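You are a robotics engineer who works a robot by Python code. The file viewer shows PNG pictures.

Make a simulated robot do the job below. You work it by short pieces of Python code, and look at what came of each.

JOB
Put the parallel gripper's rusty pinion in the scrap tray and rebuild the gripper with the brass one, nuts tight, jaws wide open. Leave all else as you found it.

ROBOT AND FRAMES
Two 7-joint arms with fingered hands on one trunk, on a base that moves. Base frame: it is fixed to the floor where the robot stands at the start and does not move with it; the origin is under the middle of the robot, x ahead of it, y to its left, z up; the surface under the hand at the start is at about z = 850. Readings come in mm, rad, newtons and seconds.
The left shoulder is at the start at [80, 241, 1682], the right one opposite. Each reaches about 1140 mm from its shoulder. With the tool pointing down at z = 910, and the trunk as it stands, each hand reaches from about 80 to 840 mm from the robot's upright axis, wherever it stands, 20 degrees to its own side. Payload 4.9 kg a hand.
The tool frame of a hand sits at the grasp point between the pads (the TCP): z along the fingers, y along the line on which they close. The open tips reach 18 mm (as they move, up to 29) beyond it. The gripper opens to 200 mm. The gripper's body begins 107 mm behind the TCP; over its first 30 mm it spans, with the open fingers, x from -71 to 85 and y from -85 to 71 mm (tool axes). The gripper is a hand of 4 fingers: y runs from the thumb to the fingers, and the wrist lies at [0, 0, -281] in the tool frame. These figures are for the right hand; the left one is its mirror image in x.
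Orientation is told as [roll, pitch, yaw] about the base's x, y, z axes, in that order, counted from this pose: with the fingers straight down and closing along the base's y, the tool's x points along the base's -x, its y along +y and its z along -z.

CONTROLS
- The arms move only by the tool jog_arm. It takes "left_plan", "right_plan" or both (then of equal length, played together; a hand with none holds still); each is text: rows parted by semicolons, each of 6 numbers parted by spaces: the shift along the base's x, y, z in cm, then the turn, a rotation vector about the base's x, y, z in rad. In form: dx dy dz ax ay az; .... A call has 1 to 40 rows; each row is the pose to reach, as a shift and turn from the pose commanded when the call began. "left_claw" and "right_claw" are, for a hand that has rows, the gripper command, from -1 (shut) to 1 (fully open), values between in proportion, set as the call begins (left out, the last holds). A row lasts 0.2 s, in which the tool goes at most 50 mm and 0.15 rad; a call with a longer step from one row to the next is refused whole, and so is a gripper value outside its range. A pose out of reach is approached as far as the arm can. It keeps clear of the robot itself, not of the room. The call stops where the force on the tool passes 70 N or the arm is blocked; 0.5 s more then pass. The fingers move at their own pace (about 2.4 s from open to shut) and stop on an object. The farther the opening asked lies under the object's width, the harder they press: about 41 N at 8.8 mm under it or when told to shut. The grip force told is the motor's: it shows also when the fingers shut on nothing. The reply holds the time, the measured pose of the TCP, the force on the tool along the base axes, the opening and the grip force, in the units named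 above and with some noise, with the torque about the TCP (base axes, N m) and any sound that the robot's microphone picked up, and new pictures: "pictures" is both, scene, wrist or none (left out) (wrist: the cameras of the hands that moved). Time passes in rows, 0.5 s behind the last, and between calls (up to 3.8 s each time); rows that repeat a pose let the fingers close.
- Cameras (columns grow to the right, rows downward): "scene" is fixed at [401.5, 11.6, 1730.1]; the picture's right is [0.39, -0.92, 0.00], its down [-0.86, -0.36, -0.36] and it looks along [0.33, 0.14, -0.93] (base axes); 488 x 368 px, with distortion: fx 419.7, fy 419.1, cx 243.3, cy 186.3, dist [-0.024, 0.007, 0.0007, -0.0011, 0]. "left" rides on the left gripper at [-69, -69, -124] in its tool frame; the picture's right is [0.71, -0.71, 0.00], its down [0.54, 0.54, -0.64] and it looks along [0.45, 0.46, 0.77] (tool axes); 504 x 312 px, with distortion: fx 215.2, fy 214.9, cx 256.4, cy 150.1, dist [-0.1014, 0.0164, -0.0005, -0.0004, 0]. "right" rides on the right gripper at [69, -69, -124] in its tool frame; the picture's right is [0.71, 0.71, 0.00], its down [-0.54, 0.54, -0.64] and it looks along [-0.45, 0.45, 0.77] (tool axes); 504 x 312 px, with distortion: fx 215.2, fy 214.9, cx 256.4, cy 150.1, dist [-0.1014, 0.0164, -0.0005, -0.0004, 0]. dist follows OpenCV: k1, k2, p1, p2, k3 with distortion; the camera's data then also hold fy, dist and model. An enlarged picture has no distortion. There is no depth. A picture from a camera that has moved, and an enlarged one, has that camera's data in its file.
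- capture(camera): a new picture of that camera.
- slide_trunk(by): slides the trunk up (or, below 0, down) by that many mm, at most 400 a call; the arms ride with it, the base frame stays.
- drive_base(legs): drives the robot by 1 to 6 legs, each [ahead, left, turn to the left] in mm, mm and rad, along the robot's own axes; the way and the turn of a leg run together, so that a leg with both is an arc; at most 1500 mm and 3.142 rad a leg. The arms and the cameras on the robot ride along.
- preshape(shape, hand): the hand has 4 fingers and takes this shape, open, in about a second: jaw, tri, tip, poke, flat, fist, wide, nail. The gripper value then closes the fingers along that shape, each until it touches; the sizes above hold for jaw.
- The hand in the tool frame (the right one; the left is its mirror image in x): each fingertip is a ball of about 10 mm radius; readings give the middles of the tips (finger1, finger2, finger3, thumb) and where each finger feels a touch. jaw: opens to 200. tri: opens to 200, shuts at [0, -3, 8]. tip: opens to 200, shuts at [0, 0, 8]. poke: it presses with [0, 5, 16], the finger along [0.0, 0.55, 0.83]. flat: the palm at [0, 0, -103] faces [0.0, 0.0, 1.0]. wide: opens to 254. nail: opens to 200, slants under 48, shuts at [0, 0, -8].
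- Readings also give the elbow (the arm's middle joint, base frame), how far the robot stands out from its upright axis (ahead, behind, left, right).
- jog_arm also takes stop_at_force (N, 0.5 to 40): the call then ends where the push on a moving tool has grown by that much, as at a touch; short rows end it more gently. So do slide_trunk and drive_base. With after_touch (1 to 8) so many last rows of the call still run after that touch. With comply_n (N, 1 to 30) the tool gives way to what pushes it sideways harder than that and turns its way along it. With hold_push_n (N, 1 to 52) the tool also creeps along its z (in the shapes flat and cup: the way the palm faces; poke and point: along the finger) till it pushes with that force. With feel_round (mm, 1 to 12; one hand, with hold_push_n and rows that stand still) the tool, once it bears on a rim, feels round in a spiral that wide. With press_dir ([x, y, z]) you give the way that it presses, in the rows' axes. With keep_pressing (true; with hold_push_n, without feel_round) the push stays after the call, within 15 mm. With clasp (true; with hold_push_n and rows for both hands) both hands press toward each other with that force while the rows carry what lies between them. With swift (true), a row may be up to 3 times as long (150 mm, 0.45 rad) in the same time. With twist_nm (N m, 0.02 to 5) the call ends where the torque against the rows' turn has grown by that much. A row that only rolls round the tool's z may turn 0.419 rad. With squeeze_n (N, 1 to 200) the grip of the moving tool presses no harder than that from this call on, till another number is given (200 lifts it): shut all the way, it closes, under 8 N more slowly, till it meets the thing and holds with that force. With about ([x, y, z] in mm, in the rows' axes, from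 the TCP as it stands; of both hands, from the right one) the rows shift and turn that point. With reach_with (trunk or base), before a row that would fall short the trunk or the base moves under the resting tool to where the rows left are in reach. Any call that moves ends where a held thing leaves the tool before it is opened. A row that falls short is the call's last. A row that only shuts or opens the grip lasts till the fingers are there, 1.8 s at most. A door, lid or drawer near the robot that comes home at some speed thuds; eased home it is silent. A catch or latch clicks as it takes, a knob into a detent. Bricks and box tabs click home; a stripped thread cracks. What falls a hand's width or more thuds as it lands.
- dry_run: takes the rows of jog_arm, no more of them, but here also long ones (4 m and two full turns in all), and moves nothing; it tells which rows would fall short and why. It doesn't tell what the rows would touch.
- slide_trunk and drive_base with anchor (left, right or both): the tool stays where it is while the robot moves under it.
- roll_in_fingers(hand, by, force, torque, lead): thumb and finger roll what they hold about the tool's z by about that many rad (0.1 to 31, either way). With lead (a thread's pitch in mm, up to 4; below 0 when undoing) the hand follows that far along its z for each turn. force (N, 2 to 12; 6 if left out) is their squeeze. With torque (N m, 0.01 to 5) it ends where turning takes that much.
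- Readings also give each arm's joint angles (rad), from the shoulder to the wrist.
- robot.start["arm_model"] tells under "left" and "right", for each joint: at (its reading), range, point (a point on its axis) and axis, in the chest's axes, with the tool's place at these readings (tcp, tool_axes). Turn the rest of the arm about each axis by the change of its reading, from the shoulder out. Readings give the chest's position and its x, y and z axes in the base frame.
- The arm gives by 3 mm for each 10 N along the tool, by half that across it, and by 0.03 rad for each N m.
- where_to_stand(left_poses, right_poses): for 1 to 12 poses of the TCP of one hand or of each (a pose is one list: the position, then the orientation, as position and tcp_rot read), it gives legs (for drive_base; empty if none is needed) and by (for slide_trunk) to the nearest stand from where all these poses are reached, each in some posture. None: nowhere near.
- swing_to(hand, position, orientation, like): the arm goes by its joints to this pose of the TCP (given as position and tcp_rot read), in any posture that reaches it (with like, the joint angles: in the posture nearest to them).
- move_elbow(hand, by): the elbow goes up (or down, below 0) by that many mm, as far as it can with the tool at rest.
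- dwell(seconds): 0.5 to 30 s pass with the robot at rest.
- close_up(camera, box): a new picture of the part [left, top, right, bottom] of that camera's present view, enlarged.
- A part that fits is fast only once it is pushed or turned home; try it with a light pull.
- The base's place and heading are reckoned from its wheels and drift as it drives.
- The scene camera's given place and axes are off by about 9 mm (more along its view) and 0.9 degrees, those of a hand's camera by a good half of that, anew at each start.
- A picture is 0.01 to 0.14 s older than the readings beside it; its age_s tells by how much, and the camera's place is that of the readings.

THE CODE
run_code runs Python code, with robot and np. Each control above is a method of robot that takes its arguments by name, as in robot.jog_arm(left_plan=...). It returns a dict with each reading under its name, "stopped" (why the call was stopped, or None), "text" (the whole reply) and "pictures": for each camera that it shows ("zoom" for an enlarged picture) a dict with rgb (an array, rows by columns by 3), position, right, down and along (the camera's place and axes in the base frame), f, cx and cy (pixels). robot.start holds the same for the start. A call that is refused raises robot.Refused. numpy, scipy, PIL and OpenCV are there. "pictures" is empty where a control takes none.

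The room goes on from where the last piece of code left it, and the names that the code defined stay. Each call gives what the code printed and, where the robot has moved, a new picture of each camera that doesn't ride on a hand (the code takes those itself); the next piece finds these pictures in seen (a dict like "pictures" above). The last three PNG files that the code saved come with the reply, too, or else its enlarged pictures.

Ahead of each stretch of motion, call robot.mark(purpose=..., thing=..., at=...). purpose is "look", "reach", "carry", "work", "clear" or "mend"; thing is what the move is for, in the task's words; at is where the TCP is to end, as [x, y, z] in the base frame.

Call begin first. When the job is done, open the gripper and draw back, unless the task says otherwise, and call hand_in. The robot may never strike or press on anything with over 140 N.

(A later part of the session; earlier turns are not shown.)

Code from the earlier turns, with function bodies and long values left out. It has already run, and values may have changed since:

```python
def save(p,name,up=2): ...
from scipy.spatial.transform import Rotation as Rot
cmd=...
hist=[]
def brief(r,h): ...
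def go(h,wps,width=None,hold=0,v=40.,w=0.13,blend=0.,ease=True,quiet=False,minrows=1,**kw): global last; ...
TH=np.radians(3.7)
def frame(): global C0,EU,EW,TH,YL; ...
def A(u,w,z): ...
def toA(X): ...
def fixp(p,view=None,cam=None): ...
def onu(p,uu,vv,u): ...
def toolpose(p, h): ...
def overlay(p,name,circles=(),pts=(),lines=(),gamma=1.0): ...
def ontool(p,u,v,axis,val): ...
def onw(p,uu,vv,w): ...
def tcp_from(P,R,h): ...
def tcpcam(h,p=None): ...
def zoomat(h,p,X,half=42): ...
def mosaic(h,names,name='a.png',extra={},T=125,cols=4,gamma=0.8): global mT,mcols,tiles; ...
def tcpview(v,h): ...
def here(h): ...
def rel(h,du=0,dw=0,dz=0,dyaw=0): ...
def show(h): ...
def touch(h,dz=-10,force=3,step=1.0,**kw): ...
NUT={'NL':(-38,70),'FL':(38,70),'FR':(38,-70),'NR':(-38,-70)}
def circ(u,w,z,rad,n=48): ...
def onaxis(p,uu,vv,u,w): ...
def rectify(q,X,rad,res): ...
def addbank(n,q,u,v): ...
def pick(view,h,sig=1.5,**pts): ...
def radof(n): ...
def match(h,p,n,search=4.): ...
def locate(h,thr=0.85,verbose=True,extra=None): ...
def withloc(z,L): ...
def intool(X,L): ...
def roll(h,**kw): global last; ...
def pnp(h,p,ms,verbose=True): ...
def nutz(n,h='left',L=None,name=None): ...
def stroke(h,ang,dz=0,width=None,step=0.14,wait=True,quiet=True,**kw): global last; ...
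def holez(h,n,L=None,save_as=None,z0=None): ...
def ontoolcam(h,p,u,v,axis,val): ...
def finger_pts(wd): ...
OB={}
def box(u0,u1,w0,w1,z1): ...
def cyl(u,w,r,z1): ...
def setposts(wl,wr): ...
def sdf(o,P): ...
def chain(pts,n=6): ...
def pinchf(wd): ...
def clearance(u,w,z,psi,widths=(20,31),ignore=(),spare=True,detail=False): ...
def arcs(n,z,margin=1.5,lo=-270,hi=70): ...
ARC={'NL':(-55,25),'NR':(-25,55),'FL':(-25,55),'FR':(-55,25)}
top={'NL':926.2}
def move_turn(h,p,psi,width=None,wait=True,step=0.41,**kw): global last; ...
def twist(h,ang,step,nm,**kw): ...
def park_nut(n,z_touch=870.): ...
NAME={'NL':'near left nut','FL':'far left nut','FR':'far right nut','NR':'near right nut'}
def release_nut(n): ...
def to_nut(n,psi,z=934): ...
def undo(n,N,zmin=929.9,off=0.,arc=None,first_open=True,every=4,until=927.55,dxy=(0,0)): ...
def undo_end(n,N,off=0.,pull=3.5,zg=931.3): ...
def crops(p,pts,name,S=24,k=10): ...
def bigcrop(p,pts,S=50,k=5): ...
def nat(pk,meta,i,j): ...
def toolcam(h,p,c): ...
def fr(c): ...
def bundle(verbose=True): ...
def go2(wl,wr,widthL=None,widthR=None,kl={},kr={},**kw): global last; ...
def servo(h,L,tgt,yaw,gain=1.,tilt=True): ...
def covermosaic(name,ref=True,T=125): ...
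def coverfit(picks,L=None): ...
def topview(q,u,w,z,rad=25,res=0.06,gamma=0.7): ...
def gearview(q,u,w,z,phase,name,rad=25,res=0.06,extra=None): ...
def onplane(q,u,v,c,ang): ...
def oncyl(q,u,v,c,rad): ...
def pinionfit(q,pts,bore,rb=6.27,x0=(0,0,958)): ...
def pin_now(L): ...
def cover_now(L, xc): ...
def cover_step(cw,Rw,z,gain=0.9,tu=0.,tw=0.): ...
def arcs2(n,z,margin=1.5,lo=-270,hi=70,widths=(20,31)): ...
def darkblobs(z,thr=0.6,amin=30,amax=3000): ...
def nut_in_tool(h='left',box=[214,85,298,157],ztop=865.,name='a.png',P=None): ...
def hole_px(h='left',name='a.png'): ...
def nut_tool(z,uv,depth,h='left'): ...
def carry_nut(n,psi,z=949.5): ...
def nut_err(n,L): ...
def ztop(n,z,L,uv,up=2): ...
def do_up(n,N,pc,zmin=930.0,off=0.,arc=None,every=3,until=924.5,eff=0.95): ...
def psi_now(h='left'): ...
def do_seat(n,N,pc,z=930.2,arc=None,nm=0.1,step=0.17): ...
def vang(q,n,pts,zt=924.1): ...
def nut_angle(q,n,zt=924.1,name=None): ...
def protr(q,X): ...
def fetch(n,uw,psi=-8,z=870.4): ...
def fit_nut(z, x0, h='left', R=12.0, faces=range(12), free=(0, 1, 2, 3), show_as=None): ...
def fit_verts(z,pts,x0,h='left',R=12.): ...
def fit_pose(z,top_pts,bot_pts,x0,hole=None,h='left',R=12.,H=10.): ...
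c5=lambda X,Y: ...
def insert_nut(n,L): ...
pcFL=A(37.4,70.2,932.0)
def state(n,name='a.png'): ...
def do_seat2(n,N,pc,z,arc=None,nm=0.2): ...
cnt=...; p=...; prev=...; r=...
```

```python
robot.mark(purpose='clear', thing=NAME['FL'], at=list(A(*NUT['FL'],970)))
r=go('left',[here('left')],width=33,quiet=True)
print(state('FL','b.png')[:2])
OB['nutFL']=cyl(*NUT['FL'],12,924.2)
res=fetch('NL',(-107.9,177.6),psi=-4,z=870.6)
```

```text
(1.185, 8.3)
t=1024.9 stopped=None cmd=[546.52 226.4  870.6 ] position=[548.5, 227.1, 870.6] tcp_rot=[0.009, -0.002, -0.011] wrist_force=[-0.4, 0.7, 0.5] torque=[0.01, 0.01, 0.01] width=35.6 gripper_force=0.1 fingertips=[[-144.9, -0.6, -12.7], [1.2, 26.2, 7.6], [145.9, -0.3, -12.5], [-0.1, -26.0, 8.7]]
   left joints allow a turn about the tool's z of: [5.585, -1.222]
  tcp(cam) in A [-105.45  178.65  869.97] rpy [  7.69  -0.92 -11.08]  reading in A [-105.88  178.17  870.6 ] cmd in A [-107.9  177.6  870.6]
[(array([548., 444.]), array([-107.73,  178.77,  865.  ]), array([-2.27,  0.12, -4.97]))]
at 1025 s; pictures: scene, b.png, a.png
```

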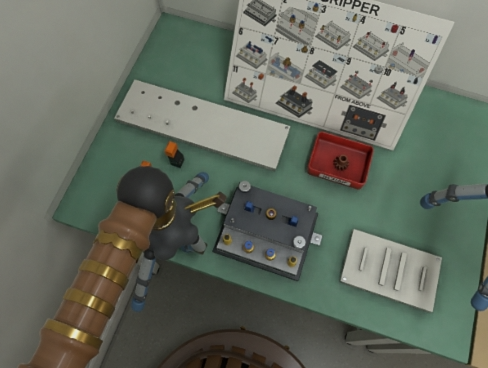

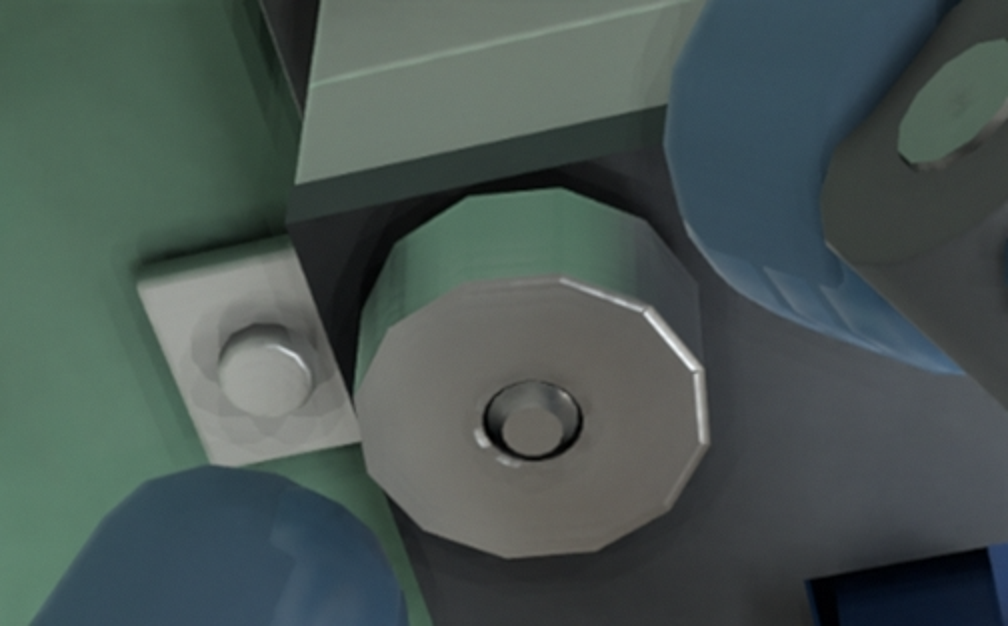

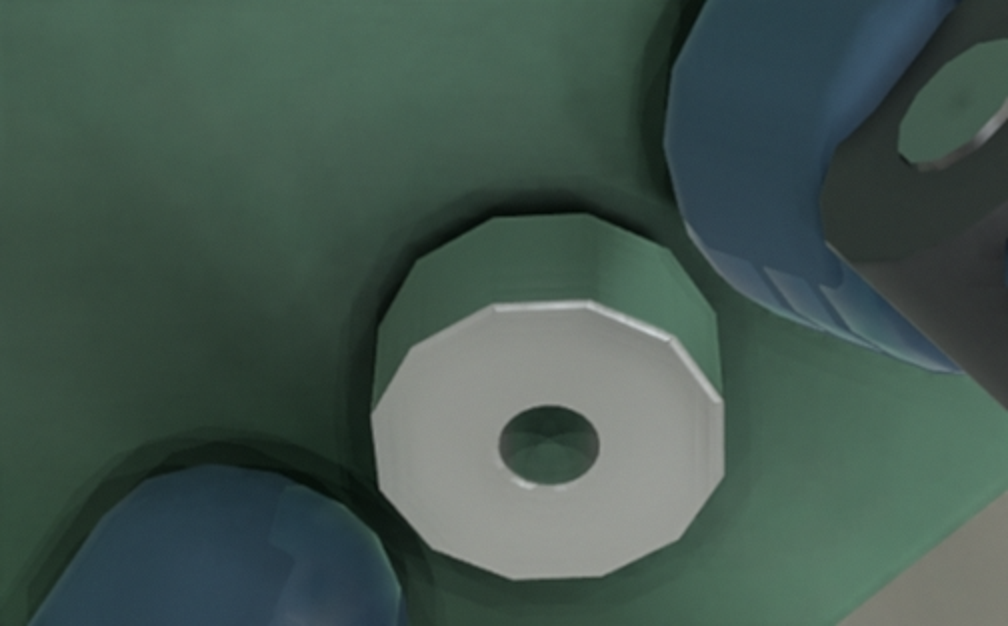

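```python
res=nut_in_tool(box=[214,105,298,157]);d=res[0][2];print(d)
r=go('left',[rel('left',d[0],d[1]+0.3,0)],quiet=True)
print(nut_in_tool(box=[214,105,298,157]))
r=go('left',[here('left')],width=0,squeeze_n=15)
z,uv=hole_px();T0,_=tcpcam('left',z);NT=nut_tool(z,uv,5.2);print(uv,NT,T0[2])
OB.pop('pNL')
r=carry_nut('NL',25,z=948.0)
zc,uv=hole_px();print(uv)
L=locate('left');print(nut_err('NL',L))
p=robot.capture(camera='left')['pictures']['left'];save(p,'b.png')
```

```text
[-2.27  0.12 -4.97]
[(array([515., 423.]), array([-106.92,  177.89,  865.  ]), array([ 0.57,  0.18, -4.91]))]
t=1026.8 stopped=None cmd=[544.23 226.67 870.6 ] position=[545.5, 226.4, 869.8] tcp_rot=[0.009, -0.002, -0.011] wrist_force=[-0.6, -0.1, -0.4] torque=[0.03, 0.0, 0.0] width=21.6 gripper_force=15.8 fingertips=[[-135.3, -0.9, -4.6], [0.2, 18.8, 6.6], [133.9, -0.3, -4.3], [-0.7, -19.5, 6.6]]
   left_mean force: [0.0, 0.1, 0.23]
   left_touch: [-, [1.3, 10.7, 6.4], -, [0.3, -11.8, 6.9]]
   left joints allow a turn about the tool's z of: [5.585, -1.222]
(265.30872839113374, 215.50408314773568) [-0.82  0.1  -5.2 ] 869.7299197594498
t=1029.3 stopped=None cmd=[624.07 123.9  948.  ] position=[624.2, 123.7, 947.1] tcp_rot=[0.004, -0.007, 0.494] wrist_force=[0.3, -0.1, -1.2] torque=[-0.01, -0.01, 0.01] width=21.4 gripper_force=15.0 fingertips=[[-116.6, -0.1, 6.4], [0.1, 18.6, 6.6], [115.6, 0.2, 5.7], [-0.7, -19.5, 6.6]]
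   left_touch: [-, [0.7, 11.2, 7.0], -, [-1.1, -12.0, 7.0]]
   left joints allow a turn about the tool's z of: [5.411, -0.873]
(264.92252510760403, 211.53694404591107)
  loc [-35.52  70.36 947.43] rpy [  6.26  -8.49 494.11] cmd [-37.21  70.25 948.  ] {'yelL': 0.2}
(array([1.79, 0.29]), np.float64(928.2234151265219))
at 1029 s; pictures: scene, a.png, b.png
```

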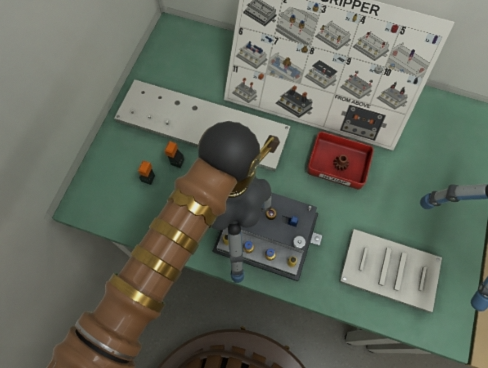

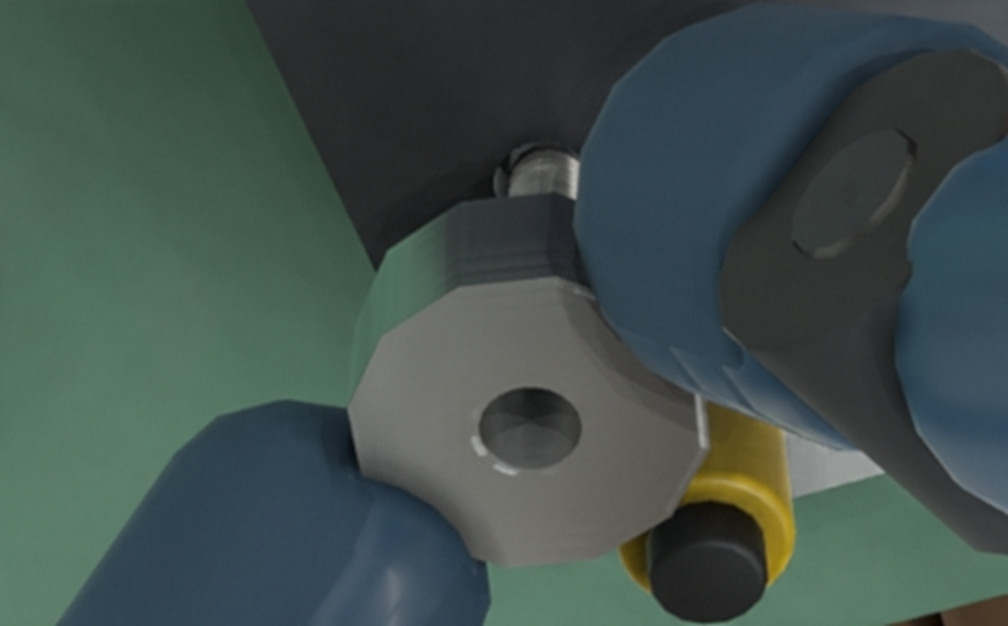

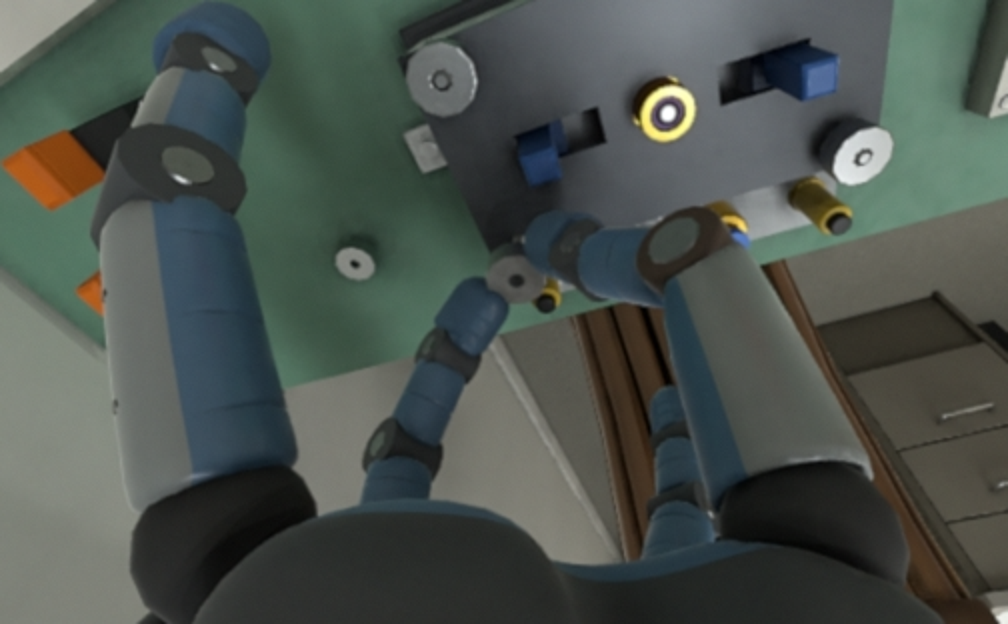

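```python
mosaic('left',['sFL','sNR','hub','yelR','tabL','yelL'],'a.png')
for o in fit_nut(zc,[-0.6,-0.1,5.2]): print(np.array(o))
```

```text
[ 2.5   4.03  0.84 -1.46  5.95]
[ 3.    4.31  0.58 -1.19  6.35]
[ 3.5   4.52  0.32 -0.9   6.81]
[ 4.    4.61  0.07 -0.63  6.8 ]
[ 4.5   4.6  -0.18 -0.37  6.86]
[ 5.    4.49 -0.42 -0.09  6.9 ]
[ 5.5   4.35 -0.67  0.21  7.3 ]
[ 6.    4.13 -0.89  0.45  7.1 ]
[ 6.5   3.88 -1.12  0.68  6.95]
[ 7.    3.63 -1.3   0.89  6.99]
[ 7.5   3.69 -1.44  1.3   6.68]
at 1029 s; pictures: a.png
```

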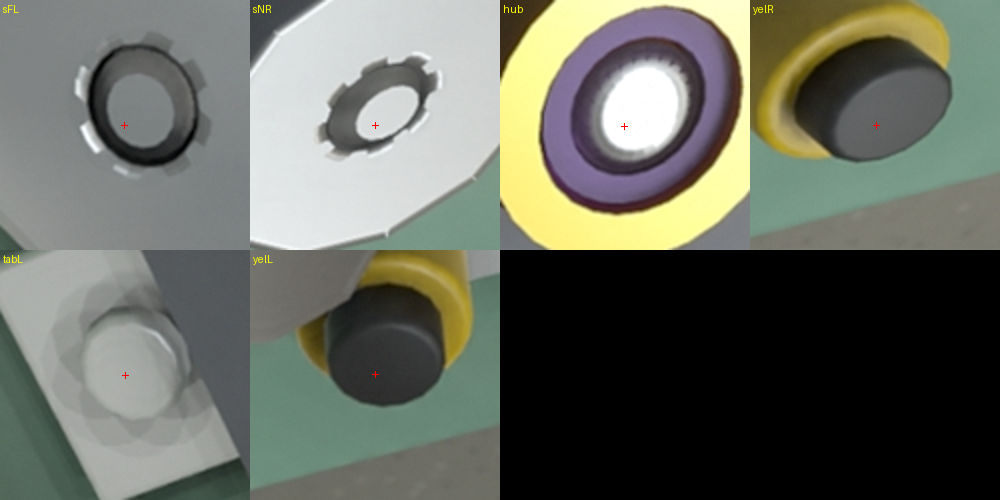

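```python
L=locate('left',extra=dict(sFL=(140,110),sNR=(388,112),hub=(640,108),yelR=(892,112),tabL=(131,367)))
NT=np.array([-0.12,-0.42,-4.4])
print(nut_err('NL',L))
L=insert_nut('NL',L)
```

```text
loc [-35.65  70.78 947.28] rpy [  4.89  -7.96 493.86] cmd [-37.21  70.25 948.  ] {'yelL': 1.9, 'sFL': 1.2, 'sNR': 1.2, 'hub': 1.6, 'yelR': 1.9, 'tabL': 1.0}
(array([2.51, 0.49]), np.float64(928.8744970925039))
err [2.51 0.49] 928.8744970925039
t=1032.9 stopped=stopped in row 14 (left hand): the force on the tool changed by as much as was asked; the commanded pose now lies on the row's line, as far along as the tool got cmd=[621.6  123.25 931.13] position=[623.3, 123.0, 933.2] tcp_rot=[0.004, -0.008, 0.492] wrist_force=[-2.0, -0.2, 0.5] torque=[0.0, 0.01, 0.0] width=21.5 gripper_force=14.6 fingertips=[[-114.6, 0.0, 7.5], [0.1, 18.6, 6.6], [115.6, 0.2, 5.7], [0.2, -18.2, 7.2]]
   left_touch: [-, [1.4, 11.0, 6.8], -, [-0.9, -12.4, 7.5]]
   left joints allow a turn about the tool's z of: [5.411, -0.873]
   stopped in row 14 (left hand): the force on the tool changed by as much as was asked; the commanded pose now lies on the row's line, as far along as the tool got
  loc [-37.97  70.05 931.92] rpy [  3.99  -8.24 492.8 ] cmd [-39.72  69.76 932.88] {'yelL': 0.8, 'yelR': 2.8, 'coverFL': 3.5, 'tabL': 0.8, 'sFL': 3.1, 'sNR': 0.6}
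(array([ 0.2 , -0.25]), np.float64(913.5206208145257))
(263.91334844070354, 215.60030214740476) (927.57, [0.11, 0.11])
at 1033 s; pictures: scene, a.png
```

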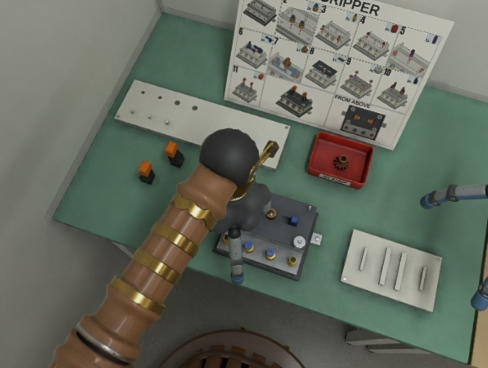

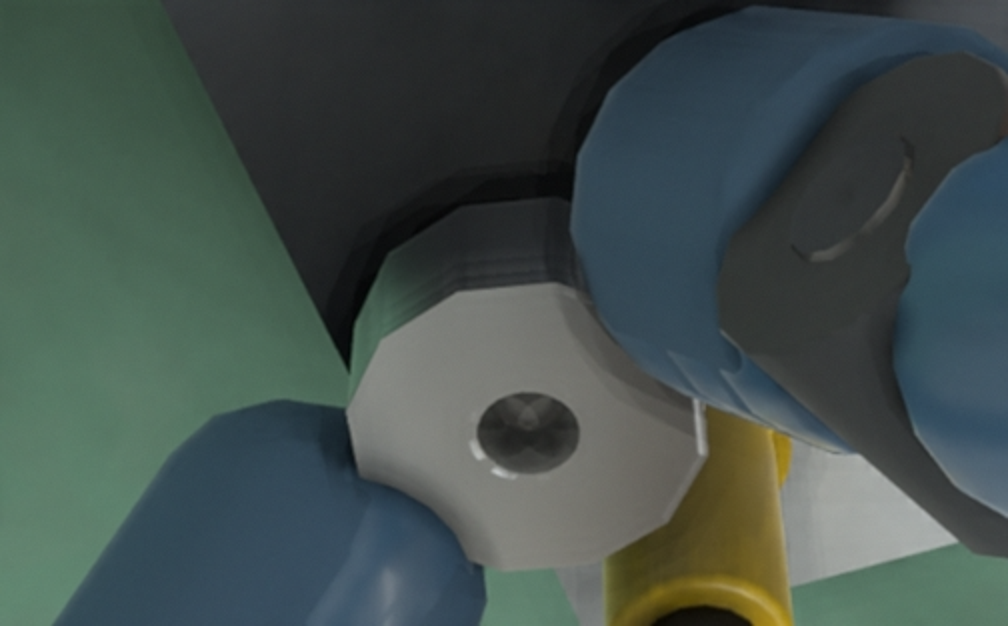

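```python
robot.mark(purpose='work', thing=NAME['NL'], at=list(A(*NUT['NL'],930)))
pcNL=A(-39.4,69.7,932.0)
pe=pcNL-Rot.from_euler('z',TH+np.radians(-55)).apply(NT)*[1,1,0]*0.8
r=move_turn('left',pe,np.radians(-55),wait=False,step=0.24,twist_nm=0.15);brief(r,'left')
hz,L=holez('left','NL',z0=927.8,save_as='a.png');print(hz,toA(L['T']));locate('left')
top['NL']=hz[0] if hz else 927.8
if not r['stopped']: print(do_up('NL',3,pcNL,zmin=930.4,off=0.4,every=1,eff=0.92),top['NL'])
```

```text
t=1034.5 stopped=None cmd=[622.25 123.34 932.  ] position=[623.4, 123.2, 932.8] tcp_rot=[0.008, -0.005, -0.905] wrist_force=[-2.0, -3.0, 2.2] torque=[-0.04, 0.0, 0.02] width=21.5 gripper_force=15.4 fingertips=[[-114.6, 0.0, 7.5], [0.1, 18.6, 6.6], [115.6, 0.2, 5.7], [-0.4, -18.7, 7.2]]
   left_touch: [-, [0.9, 9.9, 7.4], -, [0.0, -12.2, 6.9]]
   left joints allow a turn about the tool's z of: [4.014, -2.269]
(np.float64(928.15), 0.01) [-37.73  70.08 932.5 ]
  loc [-37.73  70.08 932.5 ] rpy [   7.7    -5.29 -903.  ] cmd [-39.07  69.81 932.  ] {'blueL': 0.1}
0 1038.8 F [-0.4, 0.0, 0.8] M [0.0, -0.03, 0.04] w 19.1 hole (927.7, 0.0) exp 927.95 tcp [-37.92  69.75 930.93] []
1 1043.4 F [0.3, -2.4, 0.0] M [0.0, -0.02, 0.03] w 20.1 hole (927.66, 0.01) exp 927.64 tcp [-37.53  69.86 930.95] []
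2 1047.8 F [-1.4, -1.7, 0.4] M [-0.04, 0.02, 0.06] w 19.9 hole (927.43, 0.0) exp 927.45 tcp [-37.61  69.77 930.53] []
ok 927.4391733333333
at 1048 s; pictures: scene, a.png
```

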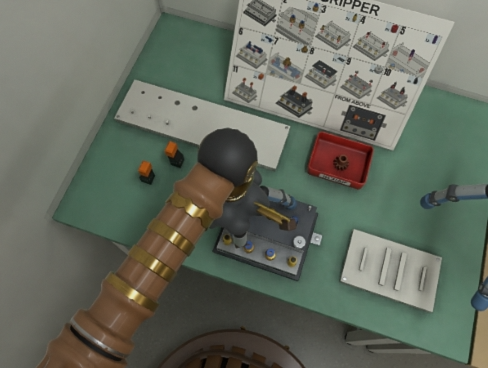

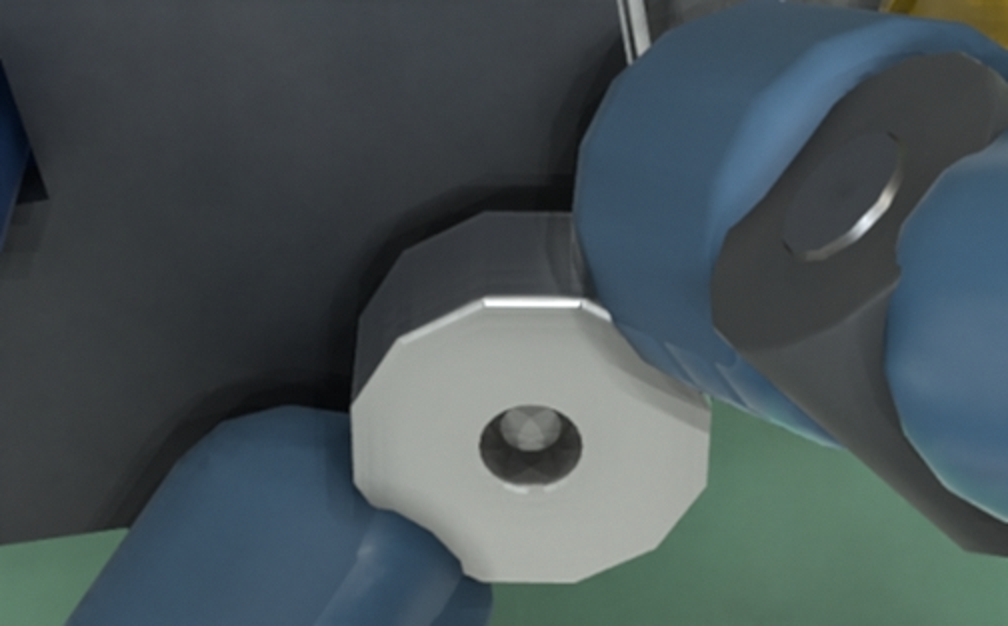

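```python
pcNL=pcNL-0.2*EU+0.2*EW
print(do_up('NL',15,pcNL,zmin=930.4,off=1.1,every=2,eff=0.92,until=924.65),top['NL'])
print(state('NL')[:2])
```

```text
0 1052.2 F [-0.5, -3.9, 0.0] M [-0.05, 0.01, 0.02] w 18.0 hole (926.65, 0.06) exp 927.23 tcp [-38.12  70.18 930.46] []
2 1061.0 F [1.4, -1.9, 0.5] M [-0.03, 0.01, 0.06] w 19.8 hole (927.15, 0.09) exp 926.42 tcp [-37.78  69.59 930.83] []
4 1069.8 F [2.0, -1.5, 0.1] M [-0.01, -0.03, 0.03] w 19.0 hole (926.75, 0.07) exp 926.45 tcp [-37.91  69.92 931.51] []
6 1079.2 F [0.1, -0.7, -0.6] M [-0.01, 0.01, 0.01] w 21.5 hole (925.99, 0.0) exp 925.99 tcp [-37.49  69.99 930.43] []
8 1088.0 F [1.1, 0.9, 0.9] M [0.01, 0.02, -0.01] w 20.4 hole (925.82, 0.03) exp 925.43 tcp [-37.66  69.75 931.05] []
10 1096.5 F [2.2, 0.2, 0.3] M [0.03, 0.04, 0.05] w 20.1 hole (925.34, 0.02) exp 925.12 tcp [-37.71  69.87 930.96] []
12 1105.5 F [1.7, 0.2, 0.0] M [-0.05, 0.0, 0.03] w 19.5 hole (924.31, 0.12) exp 924.87 tcp [-37.71  70.82 929.69] []
near end 924.6468627244915
(0.469, 28.3)
at 1105 s; pictures: scene, a.png
```

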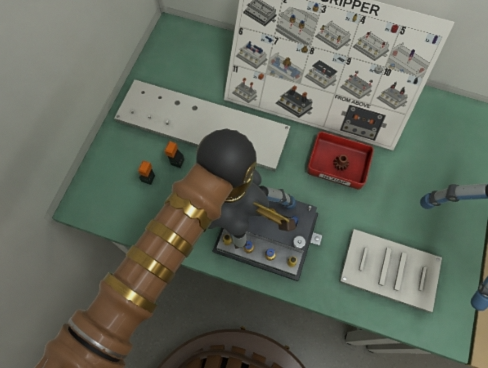

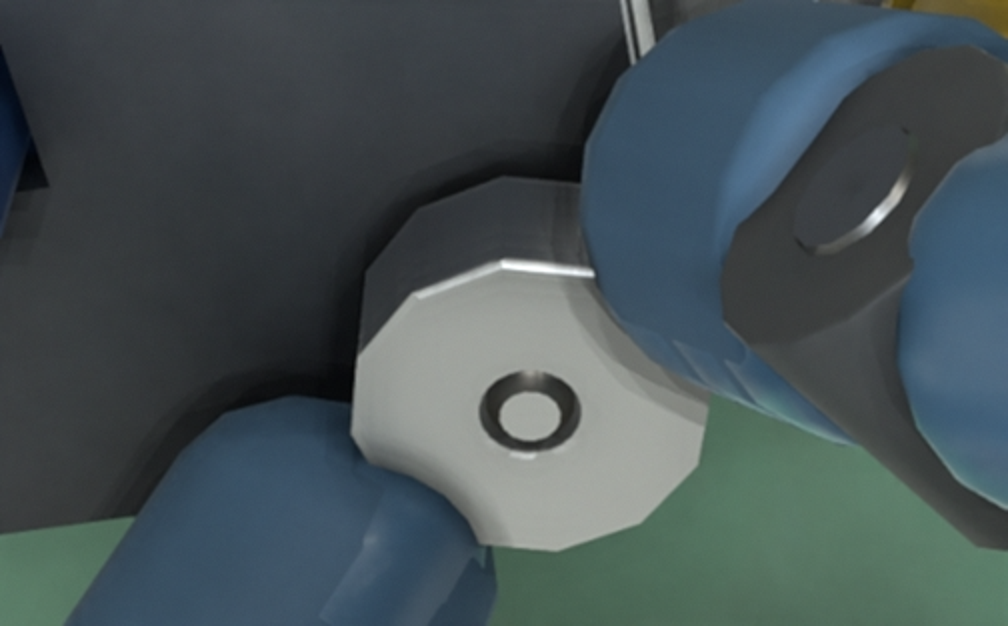

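```python
def do_seat2(n,N,pc,z,arc=None,nm=0.22):
    h='left';a0,a1=np.radians(arc or ARC[n]);pr,an,L=state(n);print('before',pr,an)
    for i in range(N):
        p=pc.copy();p[2]=z
        near=pr+(a1-a0)/(2*np.pi)*0.9>1.08
        r=move_turn(h,p,a1,width=31)
        if r['stopped']: return 'stop'
        r=move_turn(h,p,a0,width=0,step=0.075 if near else 0.36,twist_nm=nm,squeeze_n=25 if near else 15)
        if r['stopped']: cmd[h]['R']=Rot.from_euler('z',TH+psi_now())
        pr,an,L=state(n)
        print(i,r['t'],'psi %.1f'%np.degrees(psi_now()),'F',r['left_wrist_force'],'M',r['left_torque'],'w',r['left_width'],'protr',pr,'ang',an,'tcp',toA(L['T']),[l for l in r['text'].split('\n') if 'heard' in l])
        if r['stopped']: return 'torque'
        if abs(r['left_torque'][2])>0.2 or np.linalg.norm(r['left_wrist_force'])>7: return 'force'
    return 'ok'
print(do_seat2('NL',6,pcNL,931.4))
```

```text
before 0.471 28.3
0 1110.1 psi -55.5 F [2.1, -1.1, 0.0] M [0.02, -0.01, 0.03] w 21.3 protr 0.688 ang 17.3 tcp [-38.    70.29 930.47] []
1 1114.5 psi -55.4 F [3.0, 0.0, 1.3] M [-0.04, -0.03, 0.03] w 20.5 protr 0.889 ang 4.3 tcp [-37.92  70.29 929.97] []
2 1121.7 psi -55.1 F [0.5, -0.8, -0.8] M [0.0, 0.0, 0.0] w 20.7 protr 1.206 ang 21.3 tcp [-37.76  70.23 930.47] []
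3 1134.2 psi -55.2 F [2.2, -1.7, -0.2] M [0.04, -0.03, 0.15] w 20.3 protr 1.287 ang 19.3 tcp [-37.91  69.84 929.44] []
t=1140.2 stopped=stopped in row 9 (left hand): the torque grew by the amount asked; the commanded pose is now the measured one cmd=[621.71 123.39 931.4 ] position=[624.0, 122.2, 930.2] tcp_rot=[0.008, -0.005, -0.037] wrist_force=[1.2, 1.5, -0.2] torque=[0.0, -0.03, 0.23] width=19.2 gripper_force=24.8 fingertips=[[-127.8, 0.4, 0.4], [3.2, 17.8, 7.3], [115.7, 0.8, 5.7], [0.3, -17.9, 7.1]]
   left_touch: [-, [2.9, 10.9, 6.0], -, [1.4, -12.1, 7.4]]
   left joints allow a turn about the tool's z of: [4.887, -1.396]
   stopped in row 9 (left hand): the torque grew by the amount asked; the commanded pose is now the measured one
4 1140.2 psi -5.8 F [1.2, 1.5, -0.2] M [0.0, -0.03, 0.23] w 19.2 protr 1.27 ang 5.3 tcp [-37.2   69.91 928.95] []
torque
at 1140 s; pictures: scene, a.png
```

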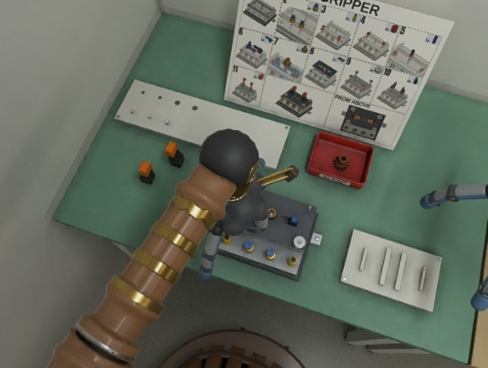

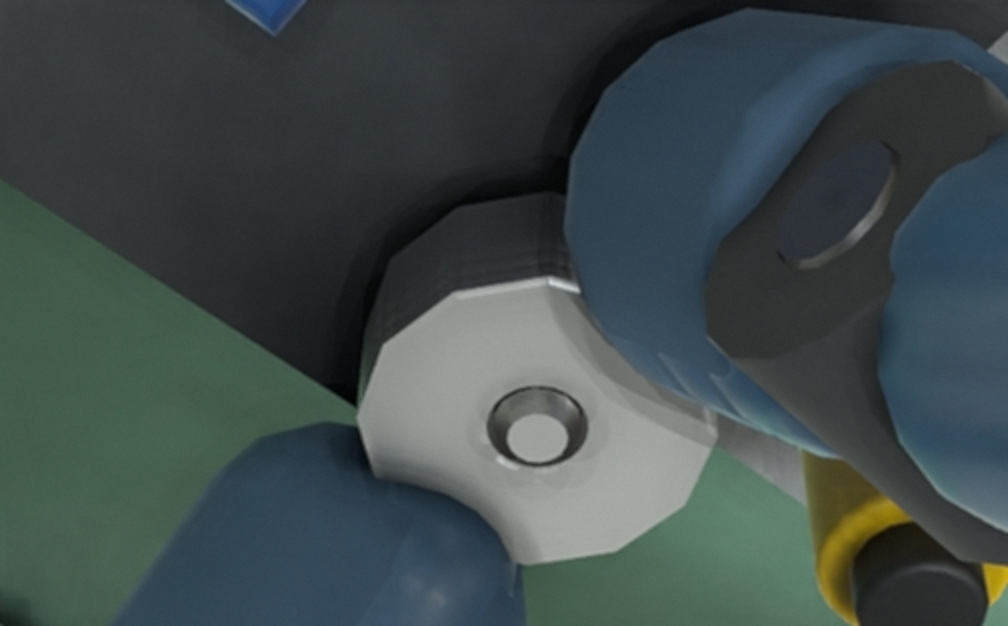

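```python
robot.mark(purpose='clear', thing=NAME['NL'], at=list(A(*NUT['NL'],970)))
r=go('left',[here('left')],width=33,quiet=True)
print(state('NL','b.png')[:2])
OB['nutNL']=cyl(*NUT['NL'],12,924.2)
print(clearance(-46.4,178.4,870.2,np.radians(-6),widths=(18,34),ignore=('pFR',),detail=True))
res=fetch('FR',(-47.3,178.0),psi=-6,z=870.8)
```

```text
(1.15, 6.3)
(np.float64(14.599664081283912), 'board')
t=1144.2 stopped=None cmd=[606.97 230.76 870.8 ] position=[608.9, 231.5, 870.4] tcp_rot=[0.005, -0.005, -0.041] wrist_force=[0.0, -0.3, 0.1] torque=[0.02, 0.04, -0.01] width=34.2 gripper_force=0.1 fingertips=[[-145.7, 0.0, -13.5], [0.9, 25.8, 8.7], [145.9, -0.8, -12.9], [-0.4, -27.3, 7.3]]
   left joints allow a turn about the tool's z of: [5.411, -1.571]
  tcp(cam) in A [-45.15 177.02 870.07] rpy [  6.13  -6.68 -41.43]  reading in A [-45.32 178.61 870.4 ] cmd in A [-47.3 178.  870.8]
[(array([527., 447.]), array([-46.51, 178.36, 865.  ]), array([-1.36,  1.34, -5.07]))]
at 1144 s; pictures: scene, b.png, a.png
```

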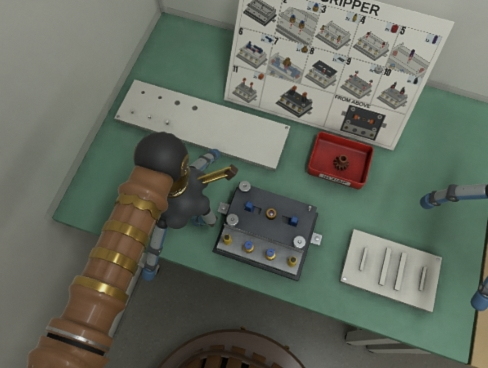

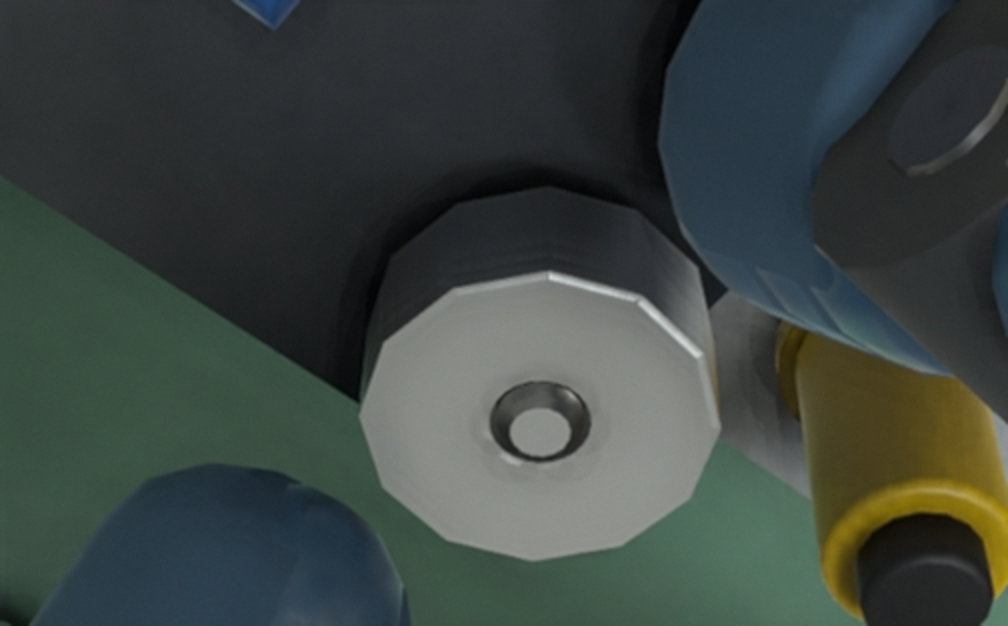

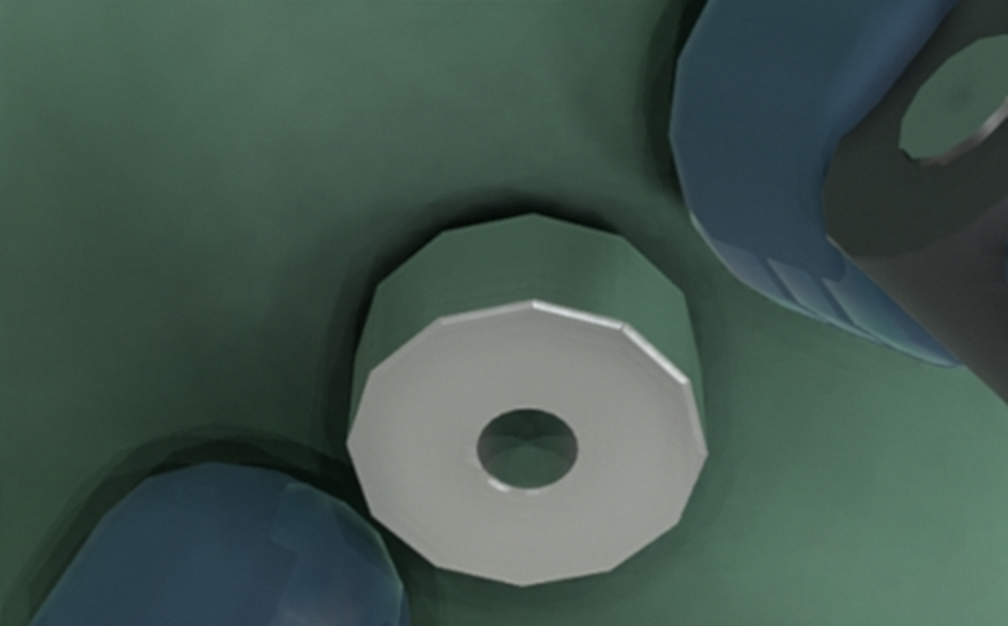

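```python
r=go('left',[rel('left',-1.0,1.0,0)],quiet=True)
print(nut_in_tool(box=[214,105,298,157]))
r=go('left',[here('left')],width=0,squeeze_n=15)
z,uv=hole_px();T0,_=tcpcam('left',z);NT=nut_tool(z,uv,4.8);print(uv,NT,T0[2])
OB.pop('pFR')
r=carry_nut('FR',-11,z=948.5)
zc,uv=hole_px();print(uv)
L=locate('left');print(nut_err('FR',L))
p=robot.capture(camera='left')['pictures']['left'];save(p,'b.png')
for o in fit_nut(zc,[NT[0],NT[1],4.8]): print(np.array(o))
```

```text
[(array([521., 426.]), array([-45.58, 178.91, 865.  ]), array([-0.14,  0.43, -5.41]))]
t=1146.3 stopped=None cmd=[605.9  231.69 870.8 ] position=[609.2, 231.0, 870.2] tcp_rot=[0.007, -0.007, -0.039] wrist_force=[-0.6, -1.0, 0.3] torque=[0.0, -0.01, -0.01] width=18.9 gripper_force=15.0 fingertips=[[-132.7, 0.8, -3.5], [0.8, 19.0, 7.5], [132.2, -0.5, -2.8], [-0.3, -18.2, 7.0]]
   left_mean force: [-0.31, 0.09, 0.05]
   left_touch: [-, [0.0, 12.3, 7.4], -, [-0.3, -10.7, 7.7]]
   left joints allow a turn about the tool's z of: [5.411, -1.571]
(262.35184594105755, 215.3279072241728) [-0.31  0.14 -4.8 ] 869.940153728738
t=1149.6 stopped=None cmd=[708.57 -11.32 948.5 ] position=[711.1, -12.0, 947.3] tcp_rot=[0.008, -0.004, -0.132] wrist_force=[-0.5, -0.3, -0.5] torque=[-0.01, 0.04, 0.06] width=18.9 gripper_force=14.6 fingertips=[[-115.9, 0.4, 6.8], [0.8, 19.0, 7.5], [115.7, 0.1, 5.7], [-0.3, -17.8, 7.8]]
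   left_touch: [-, [-0.2, 12.2, 8.3], -, [0.6, -10.8, 7.9]]
   left joints allow a turn about the tool's z of: [4.887, -1.047]
(262.15944818735966, 214.60303710833068)
  loc [ 41.   -70.64 947.59] rpy [   7.24   -2.91 -132.05] cmd [ 38.27 -70.2  948.5 ] {'blueR': 0.6, 'yelL': 0.5, 'blueL': 0.5, 'bNR': 1.1, 'tabR': 1.4}
(array([ 2.81, -0.31]), np.float64(928.7870531166133))
[ 2.5   4.66  1.05 -1.22 12.05]
[ 3.    5.1   0.71 -0.85 13.99]
[ 3.5   5.54  0.44 -0.54 14.71]
[ 4.    5.87  0.16 -0.26 14.97]
[ 4.5   6.05 -0.12  0.01 15.14]
[ 5.    6.07 -0.39  0.3  15.26]
[ 5.5   5.92 -0.67  0.58 15.76]
[ 6.    5.65 -0.95  0.89 15.17]
[ 6.5   5.27 -1.23  1.15 15.32]
[ 7.    4.81 -1.52  1.44 15.66]
[ 7.5   4.32 -1.86  1.67 16.03]
at 1150 s; pictures: scene, a.png, b.png
```

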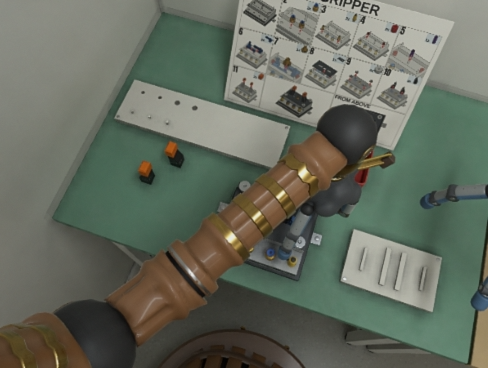

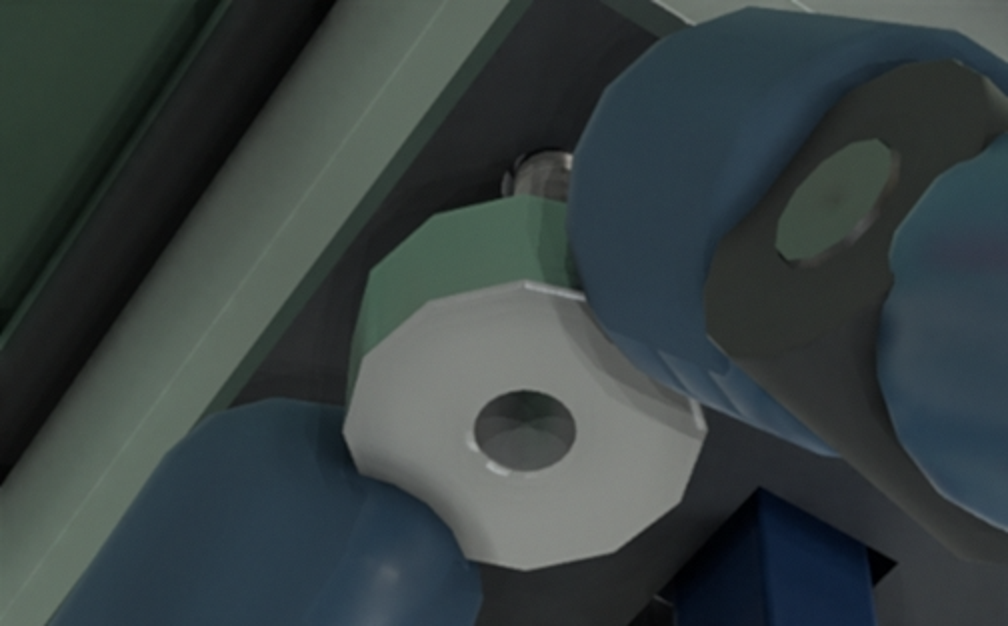

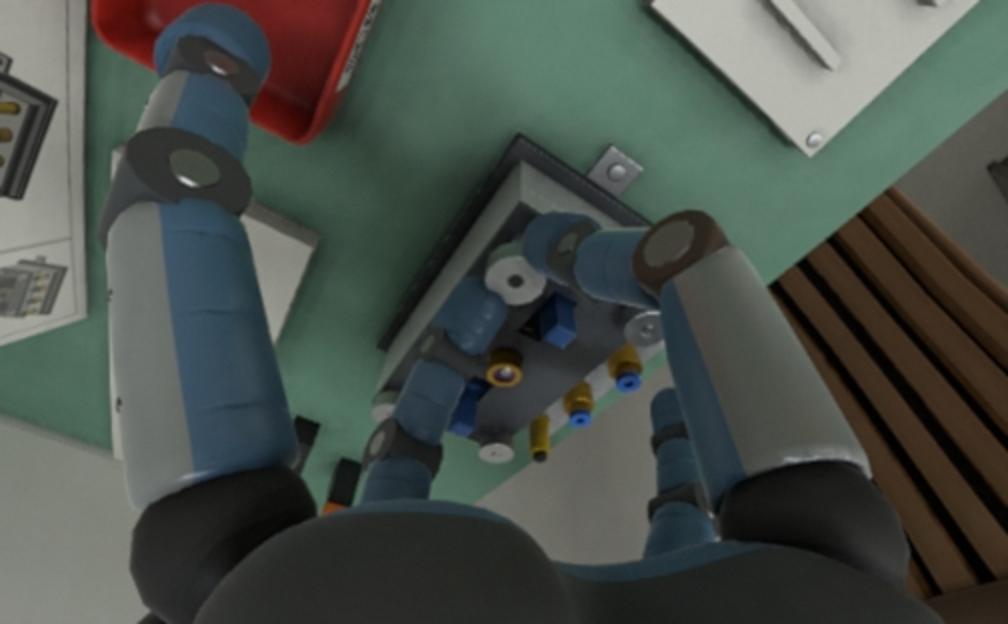

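```python
NT=np.array([-0.27,0.17,-4.8])
Ls=[locate('left',verbose=False) for k in range(3)];print([toA(l['T']) for l in Ls]);L=Ls[-1];L['T']=np.mean([l['T'] for l in Ls],0)
cmd['left']['p']=L['T'].copy();cmd['left']['R']=L['RT']
e,zb=nut_err('FR',L);print(e,zb)
Y=TH+np.radians(-11)
r=go('left',[(rel('left',-e[0],-e[1],926.8-zb)[0],Y)],v=2,quiet=True)
L=locate('left');print(nut_err('FR',L))
L=insert_nut('FR',L)
```

```text
[array([ 41.01, -70.64, 947.59]), array([ 41.01, -70.64, 947.59]), array([ 41.  , -70.64, 947.59])]
[ 2.85 -0.3 ] 928.7885549473061
  loc [ 38.65 -70.36 945.25] rpy [  -0.47   -5.72 -130.84] cmd [ 38.15 -70.34 945.6 ] {'blueR': 0.5, 'yelL': 0.6, 'blueL': 0.4, 'bNR': 1.3, 'tabR': 0.9}
(array([ 0.52, -0.17]), np.float64(926.4442811612521))
err [ 0.52 -0.17] 926.4442811612521
t=1153.7 stopped=stopped in row 12 (left hand): the force on the tool changed by as much as was asked; the commanded pose now lies on the row's line, as far along as the tool got cmd=[707.93 -11.34 931.15] position=[707.2, -11.9, 933.5] tcp_rot=[0.0, -0.008, -0.13] wrist_force=[2.1, 1.5, -1.3] torque=[0.02, -0.01, 0.02] width=18.9 gripper_force=14.9 fingertips=[[-115.9, 0.4, 6.8], [-0.9, 18.9, 7.9], [115.7, 0.1, 5.7], [-0.2, -17.3, 6.3]]
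   left_touch: [-, [0.6, 12.4, 7.6], -, [-0.1, -11.2, 7.0]]
   left joints allow a turn about the tool's z of: [4.887, -1.047]
   stopped in row 12 (left hand): the force on the tool changed by as much as was asked; the commanded pose now lies on the row's line, as far along as the tool got
  loc [ 38.02 -70.51 933.5 ] rpy [   1.87   -6.67 -131.17] cmd [ 37.63 -70.17 933.67] {'blueR': 0.6, 'yelL': 0.8, 'blueL': 0.5, 'bNR': 1.5, 'tabR': 0.9}
(array([-0.08, -0.28]), np.float64(914.6999335783407))
(258.8764999469045, 212.01061909312943) (927.8, [0.05, 0.05])
at 1154 s; pictures: scene, a.png
```

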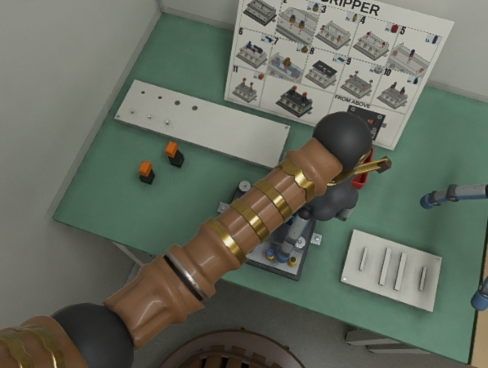

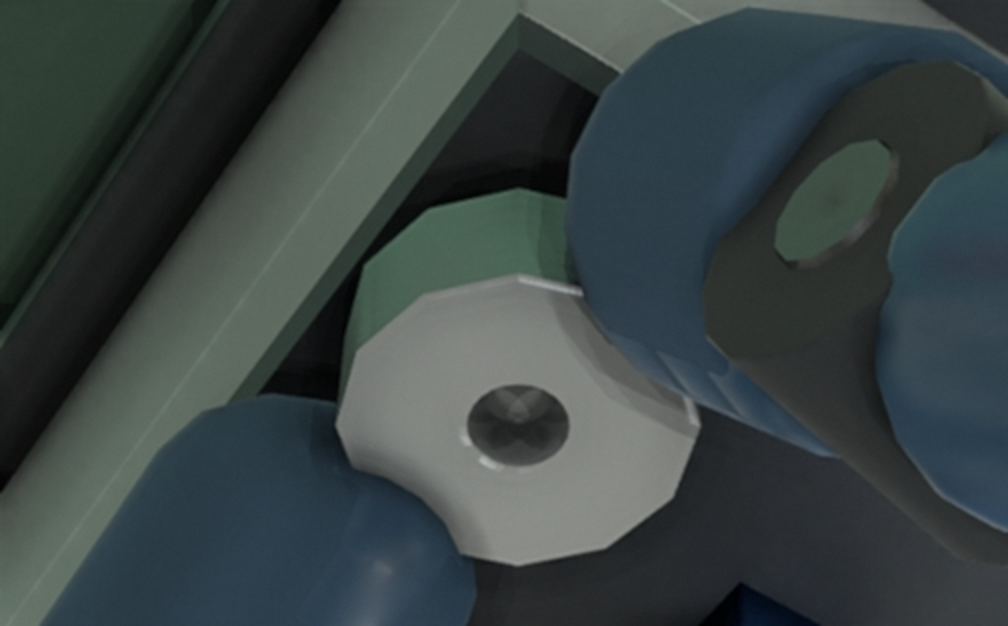

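```python
robot.mark(purpose='work', thing=NAME['FR'], at=list(A(*NUT['FR'],930)))
pcFR=A(37.8,-69.8,932.3)
r=move_turn('left',pcFR,np.radians(-57),wait=False,step=0.22,twist_nm=0.15);brief(r,'left')
hz,L=holez('left','FR',z0=927.8,save_as='a.png');print(hz,toA(L['T']));locate('left')
top['FR']=927.85
if not r['stopped']: print(do_up('FR',5,pcFR,zmin=930.4,off=0.3,arc=(-57,-9),every=1,eff=0.88),top['FR'])
```

```text
t=1154.8 stopped=None cmd=[708.07 -10.95 932.3 ] position=[708.8, -11.9, 932.7] tcp_rot=[-0.005, -0.003, -0.936] wrist_force=[0.9, -1.1, 2.7] torque=[-0.02, 0.01, 0.02] width=18.9 gripper_force=15.1 fingertips=[[-115.9, 0.4, 6.8], [-0.7, 17.7, 8.0], [115.7, 0.1, 5.7], [0.7, -18.9, 7.8]]
   left_touch: [-, [0.7, 11.6, 7.1], -, [-0.1, -11.4, 8.0]]
   left joints allow a turn about the tool's z of: [4.014, -1.92]
(np.float64(928.25), 0.06) [ 37.98 -70.23 933.15]
  loc [ 37.98 -70.23 933.15] rpy [  -5.51   -1.67 -934.7 ] cmd [ 37.8 -69.8 932.3] {'yelR': 0.5, 'coverFR': 0.2, 'tabR': 0.8}
0 1158.9 F [0.7, -1.7, 0.1] M [-0.01, -0.01, 0.06] w 18.8 hole (928.19, 0.05) exp 927.73 tcp [ 37.43 -69.96 932.42] []
1 1163.0 F [0.0, 1.6, -0.4] M [0.04, -0.03, 0.01] w 18.9 hole (927.91, 0.07) exp 927.80 tcp [ 37.56 -69.2  932.25] []
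2 1167.1 F [0.5, 1.5, 0.8] M [0.0, -0.03, 0.0] w 20.4 hole (928.1, 0.02) exp 927.73 tcp [ 38.   -69.69 932.28] []
3 1171.4 F [1.6, 1.0, -0.6] M [0.01, 0.02, 0.01] w 18.8 hole (927.81, 0.06) exp 927.76 tcp [ 37.77 -69.94 931.9 ] []
4 1175.2 F [-0.4, -1.4, 0.1] M [-0.07, 0.01, 0.02] w 17.7 hole (927.73, 0.06) exp 927.66 tcp [ 37.56 -69.8  931.99] []
ok 927.6888953600001
at 1175 s; pictures: scene, a.png
```

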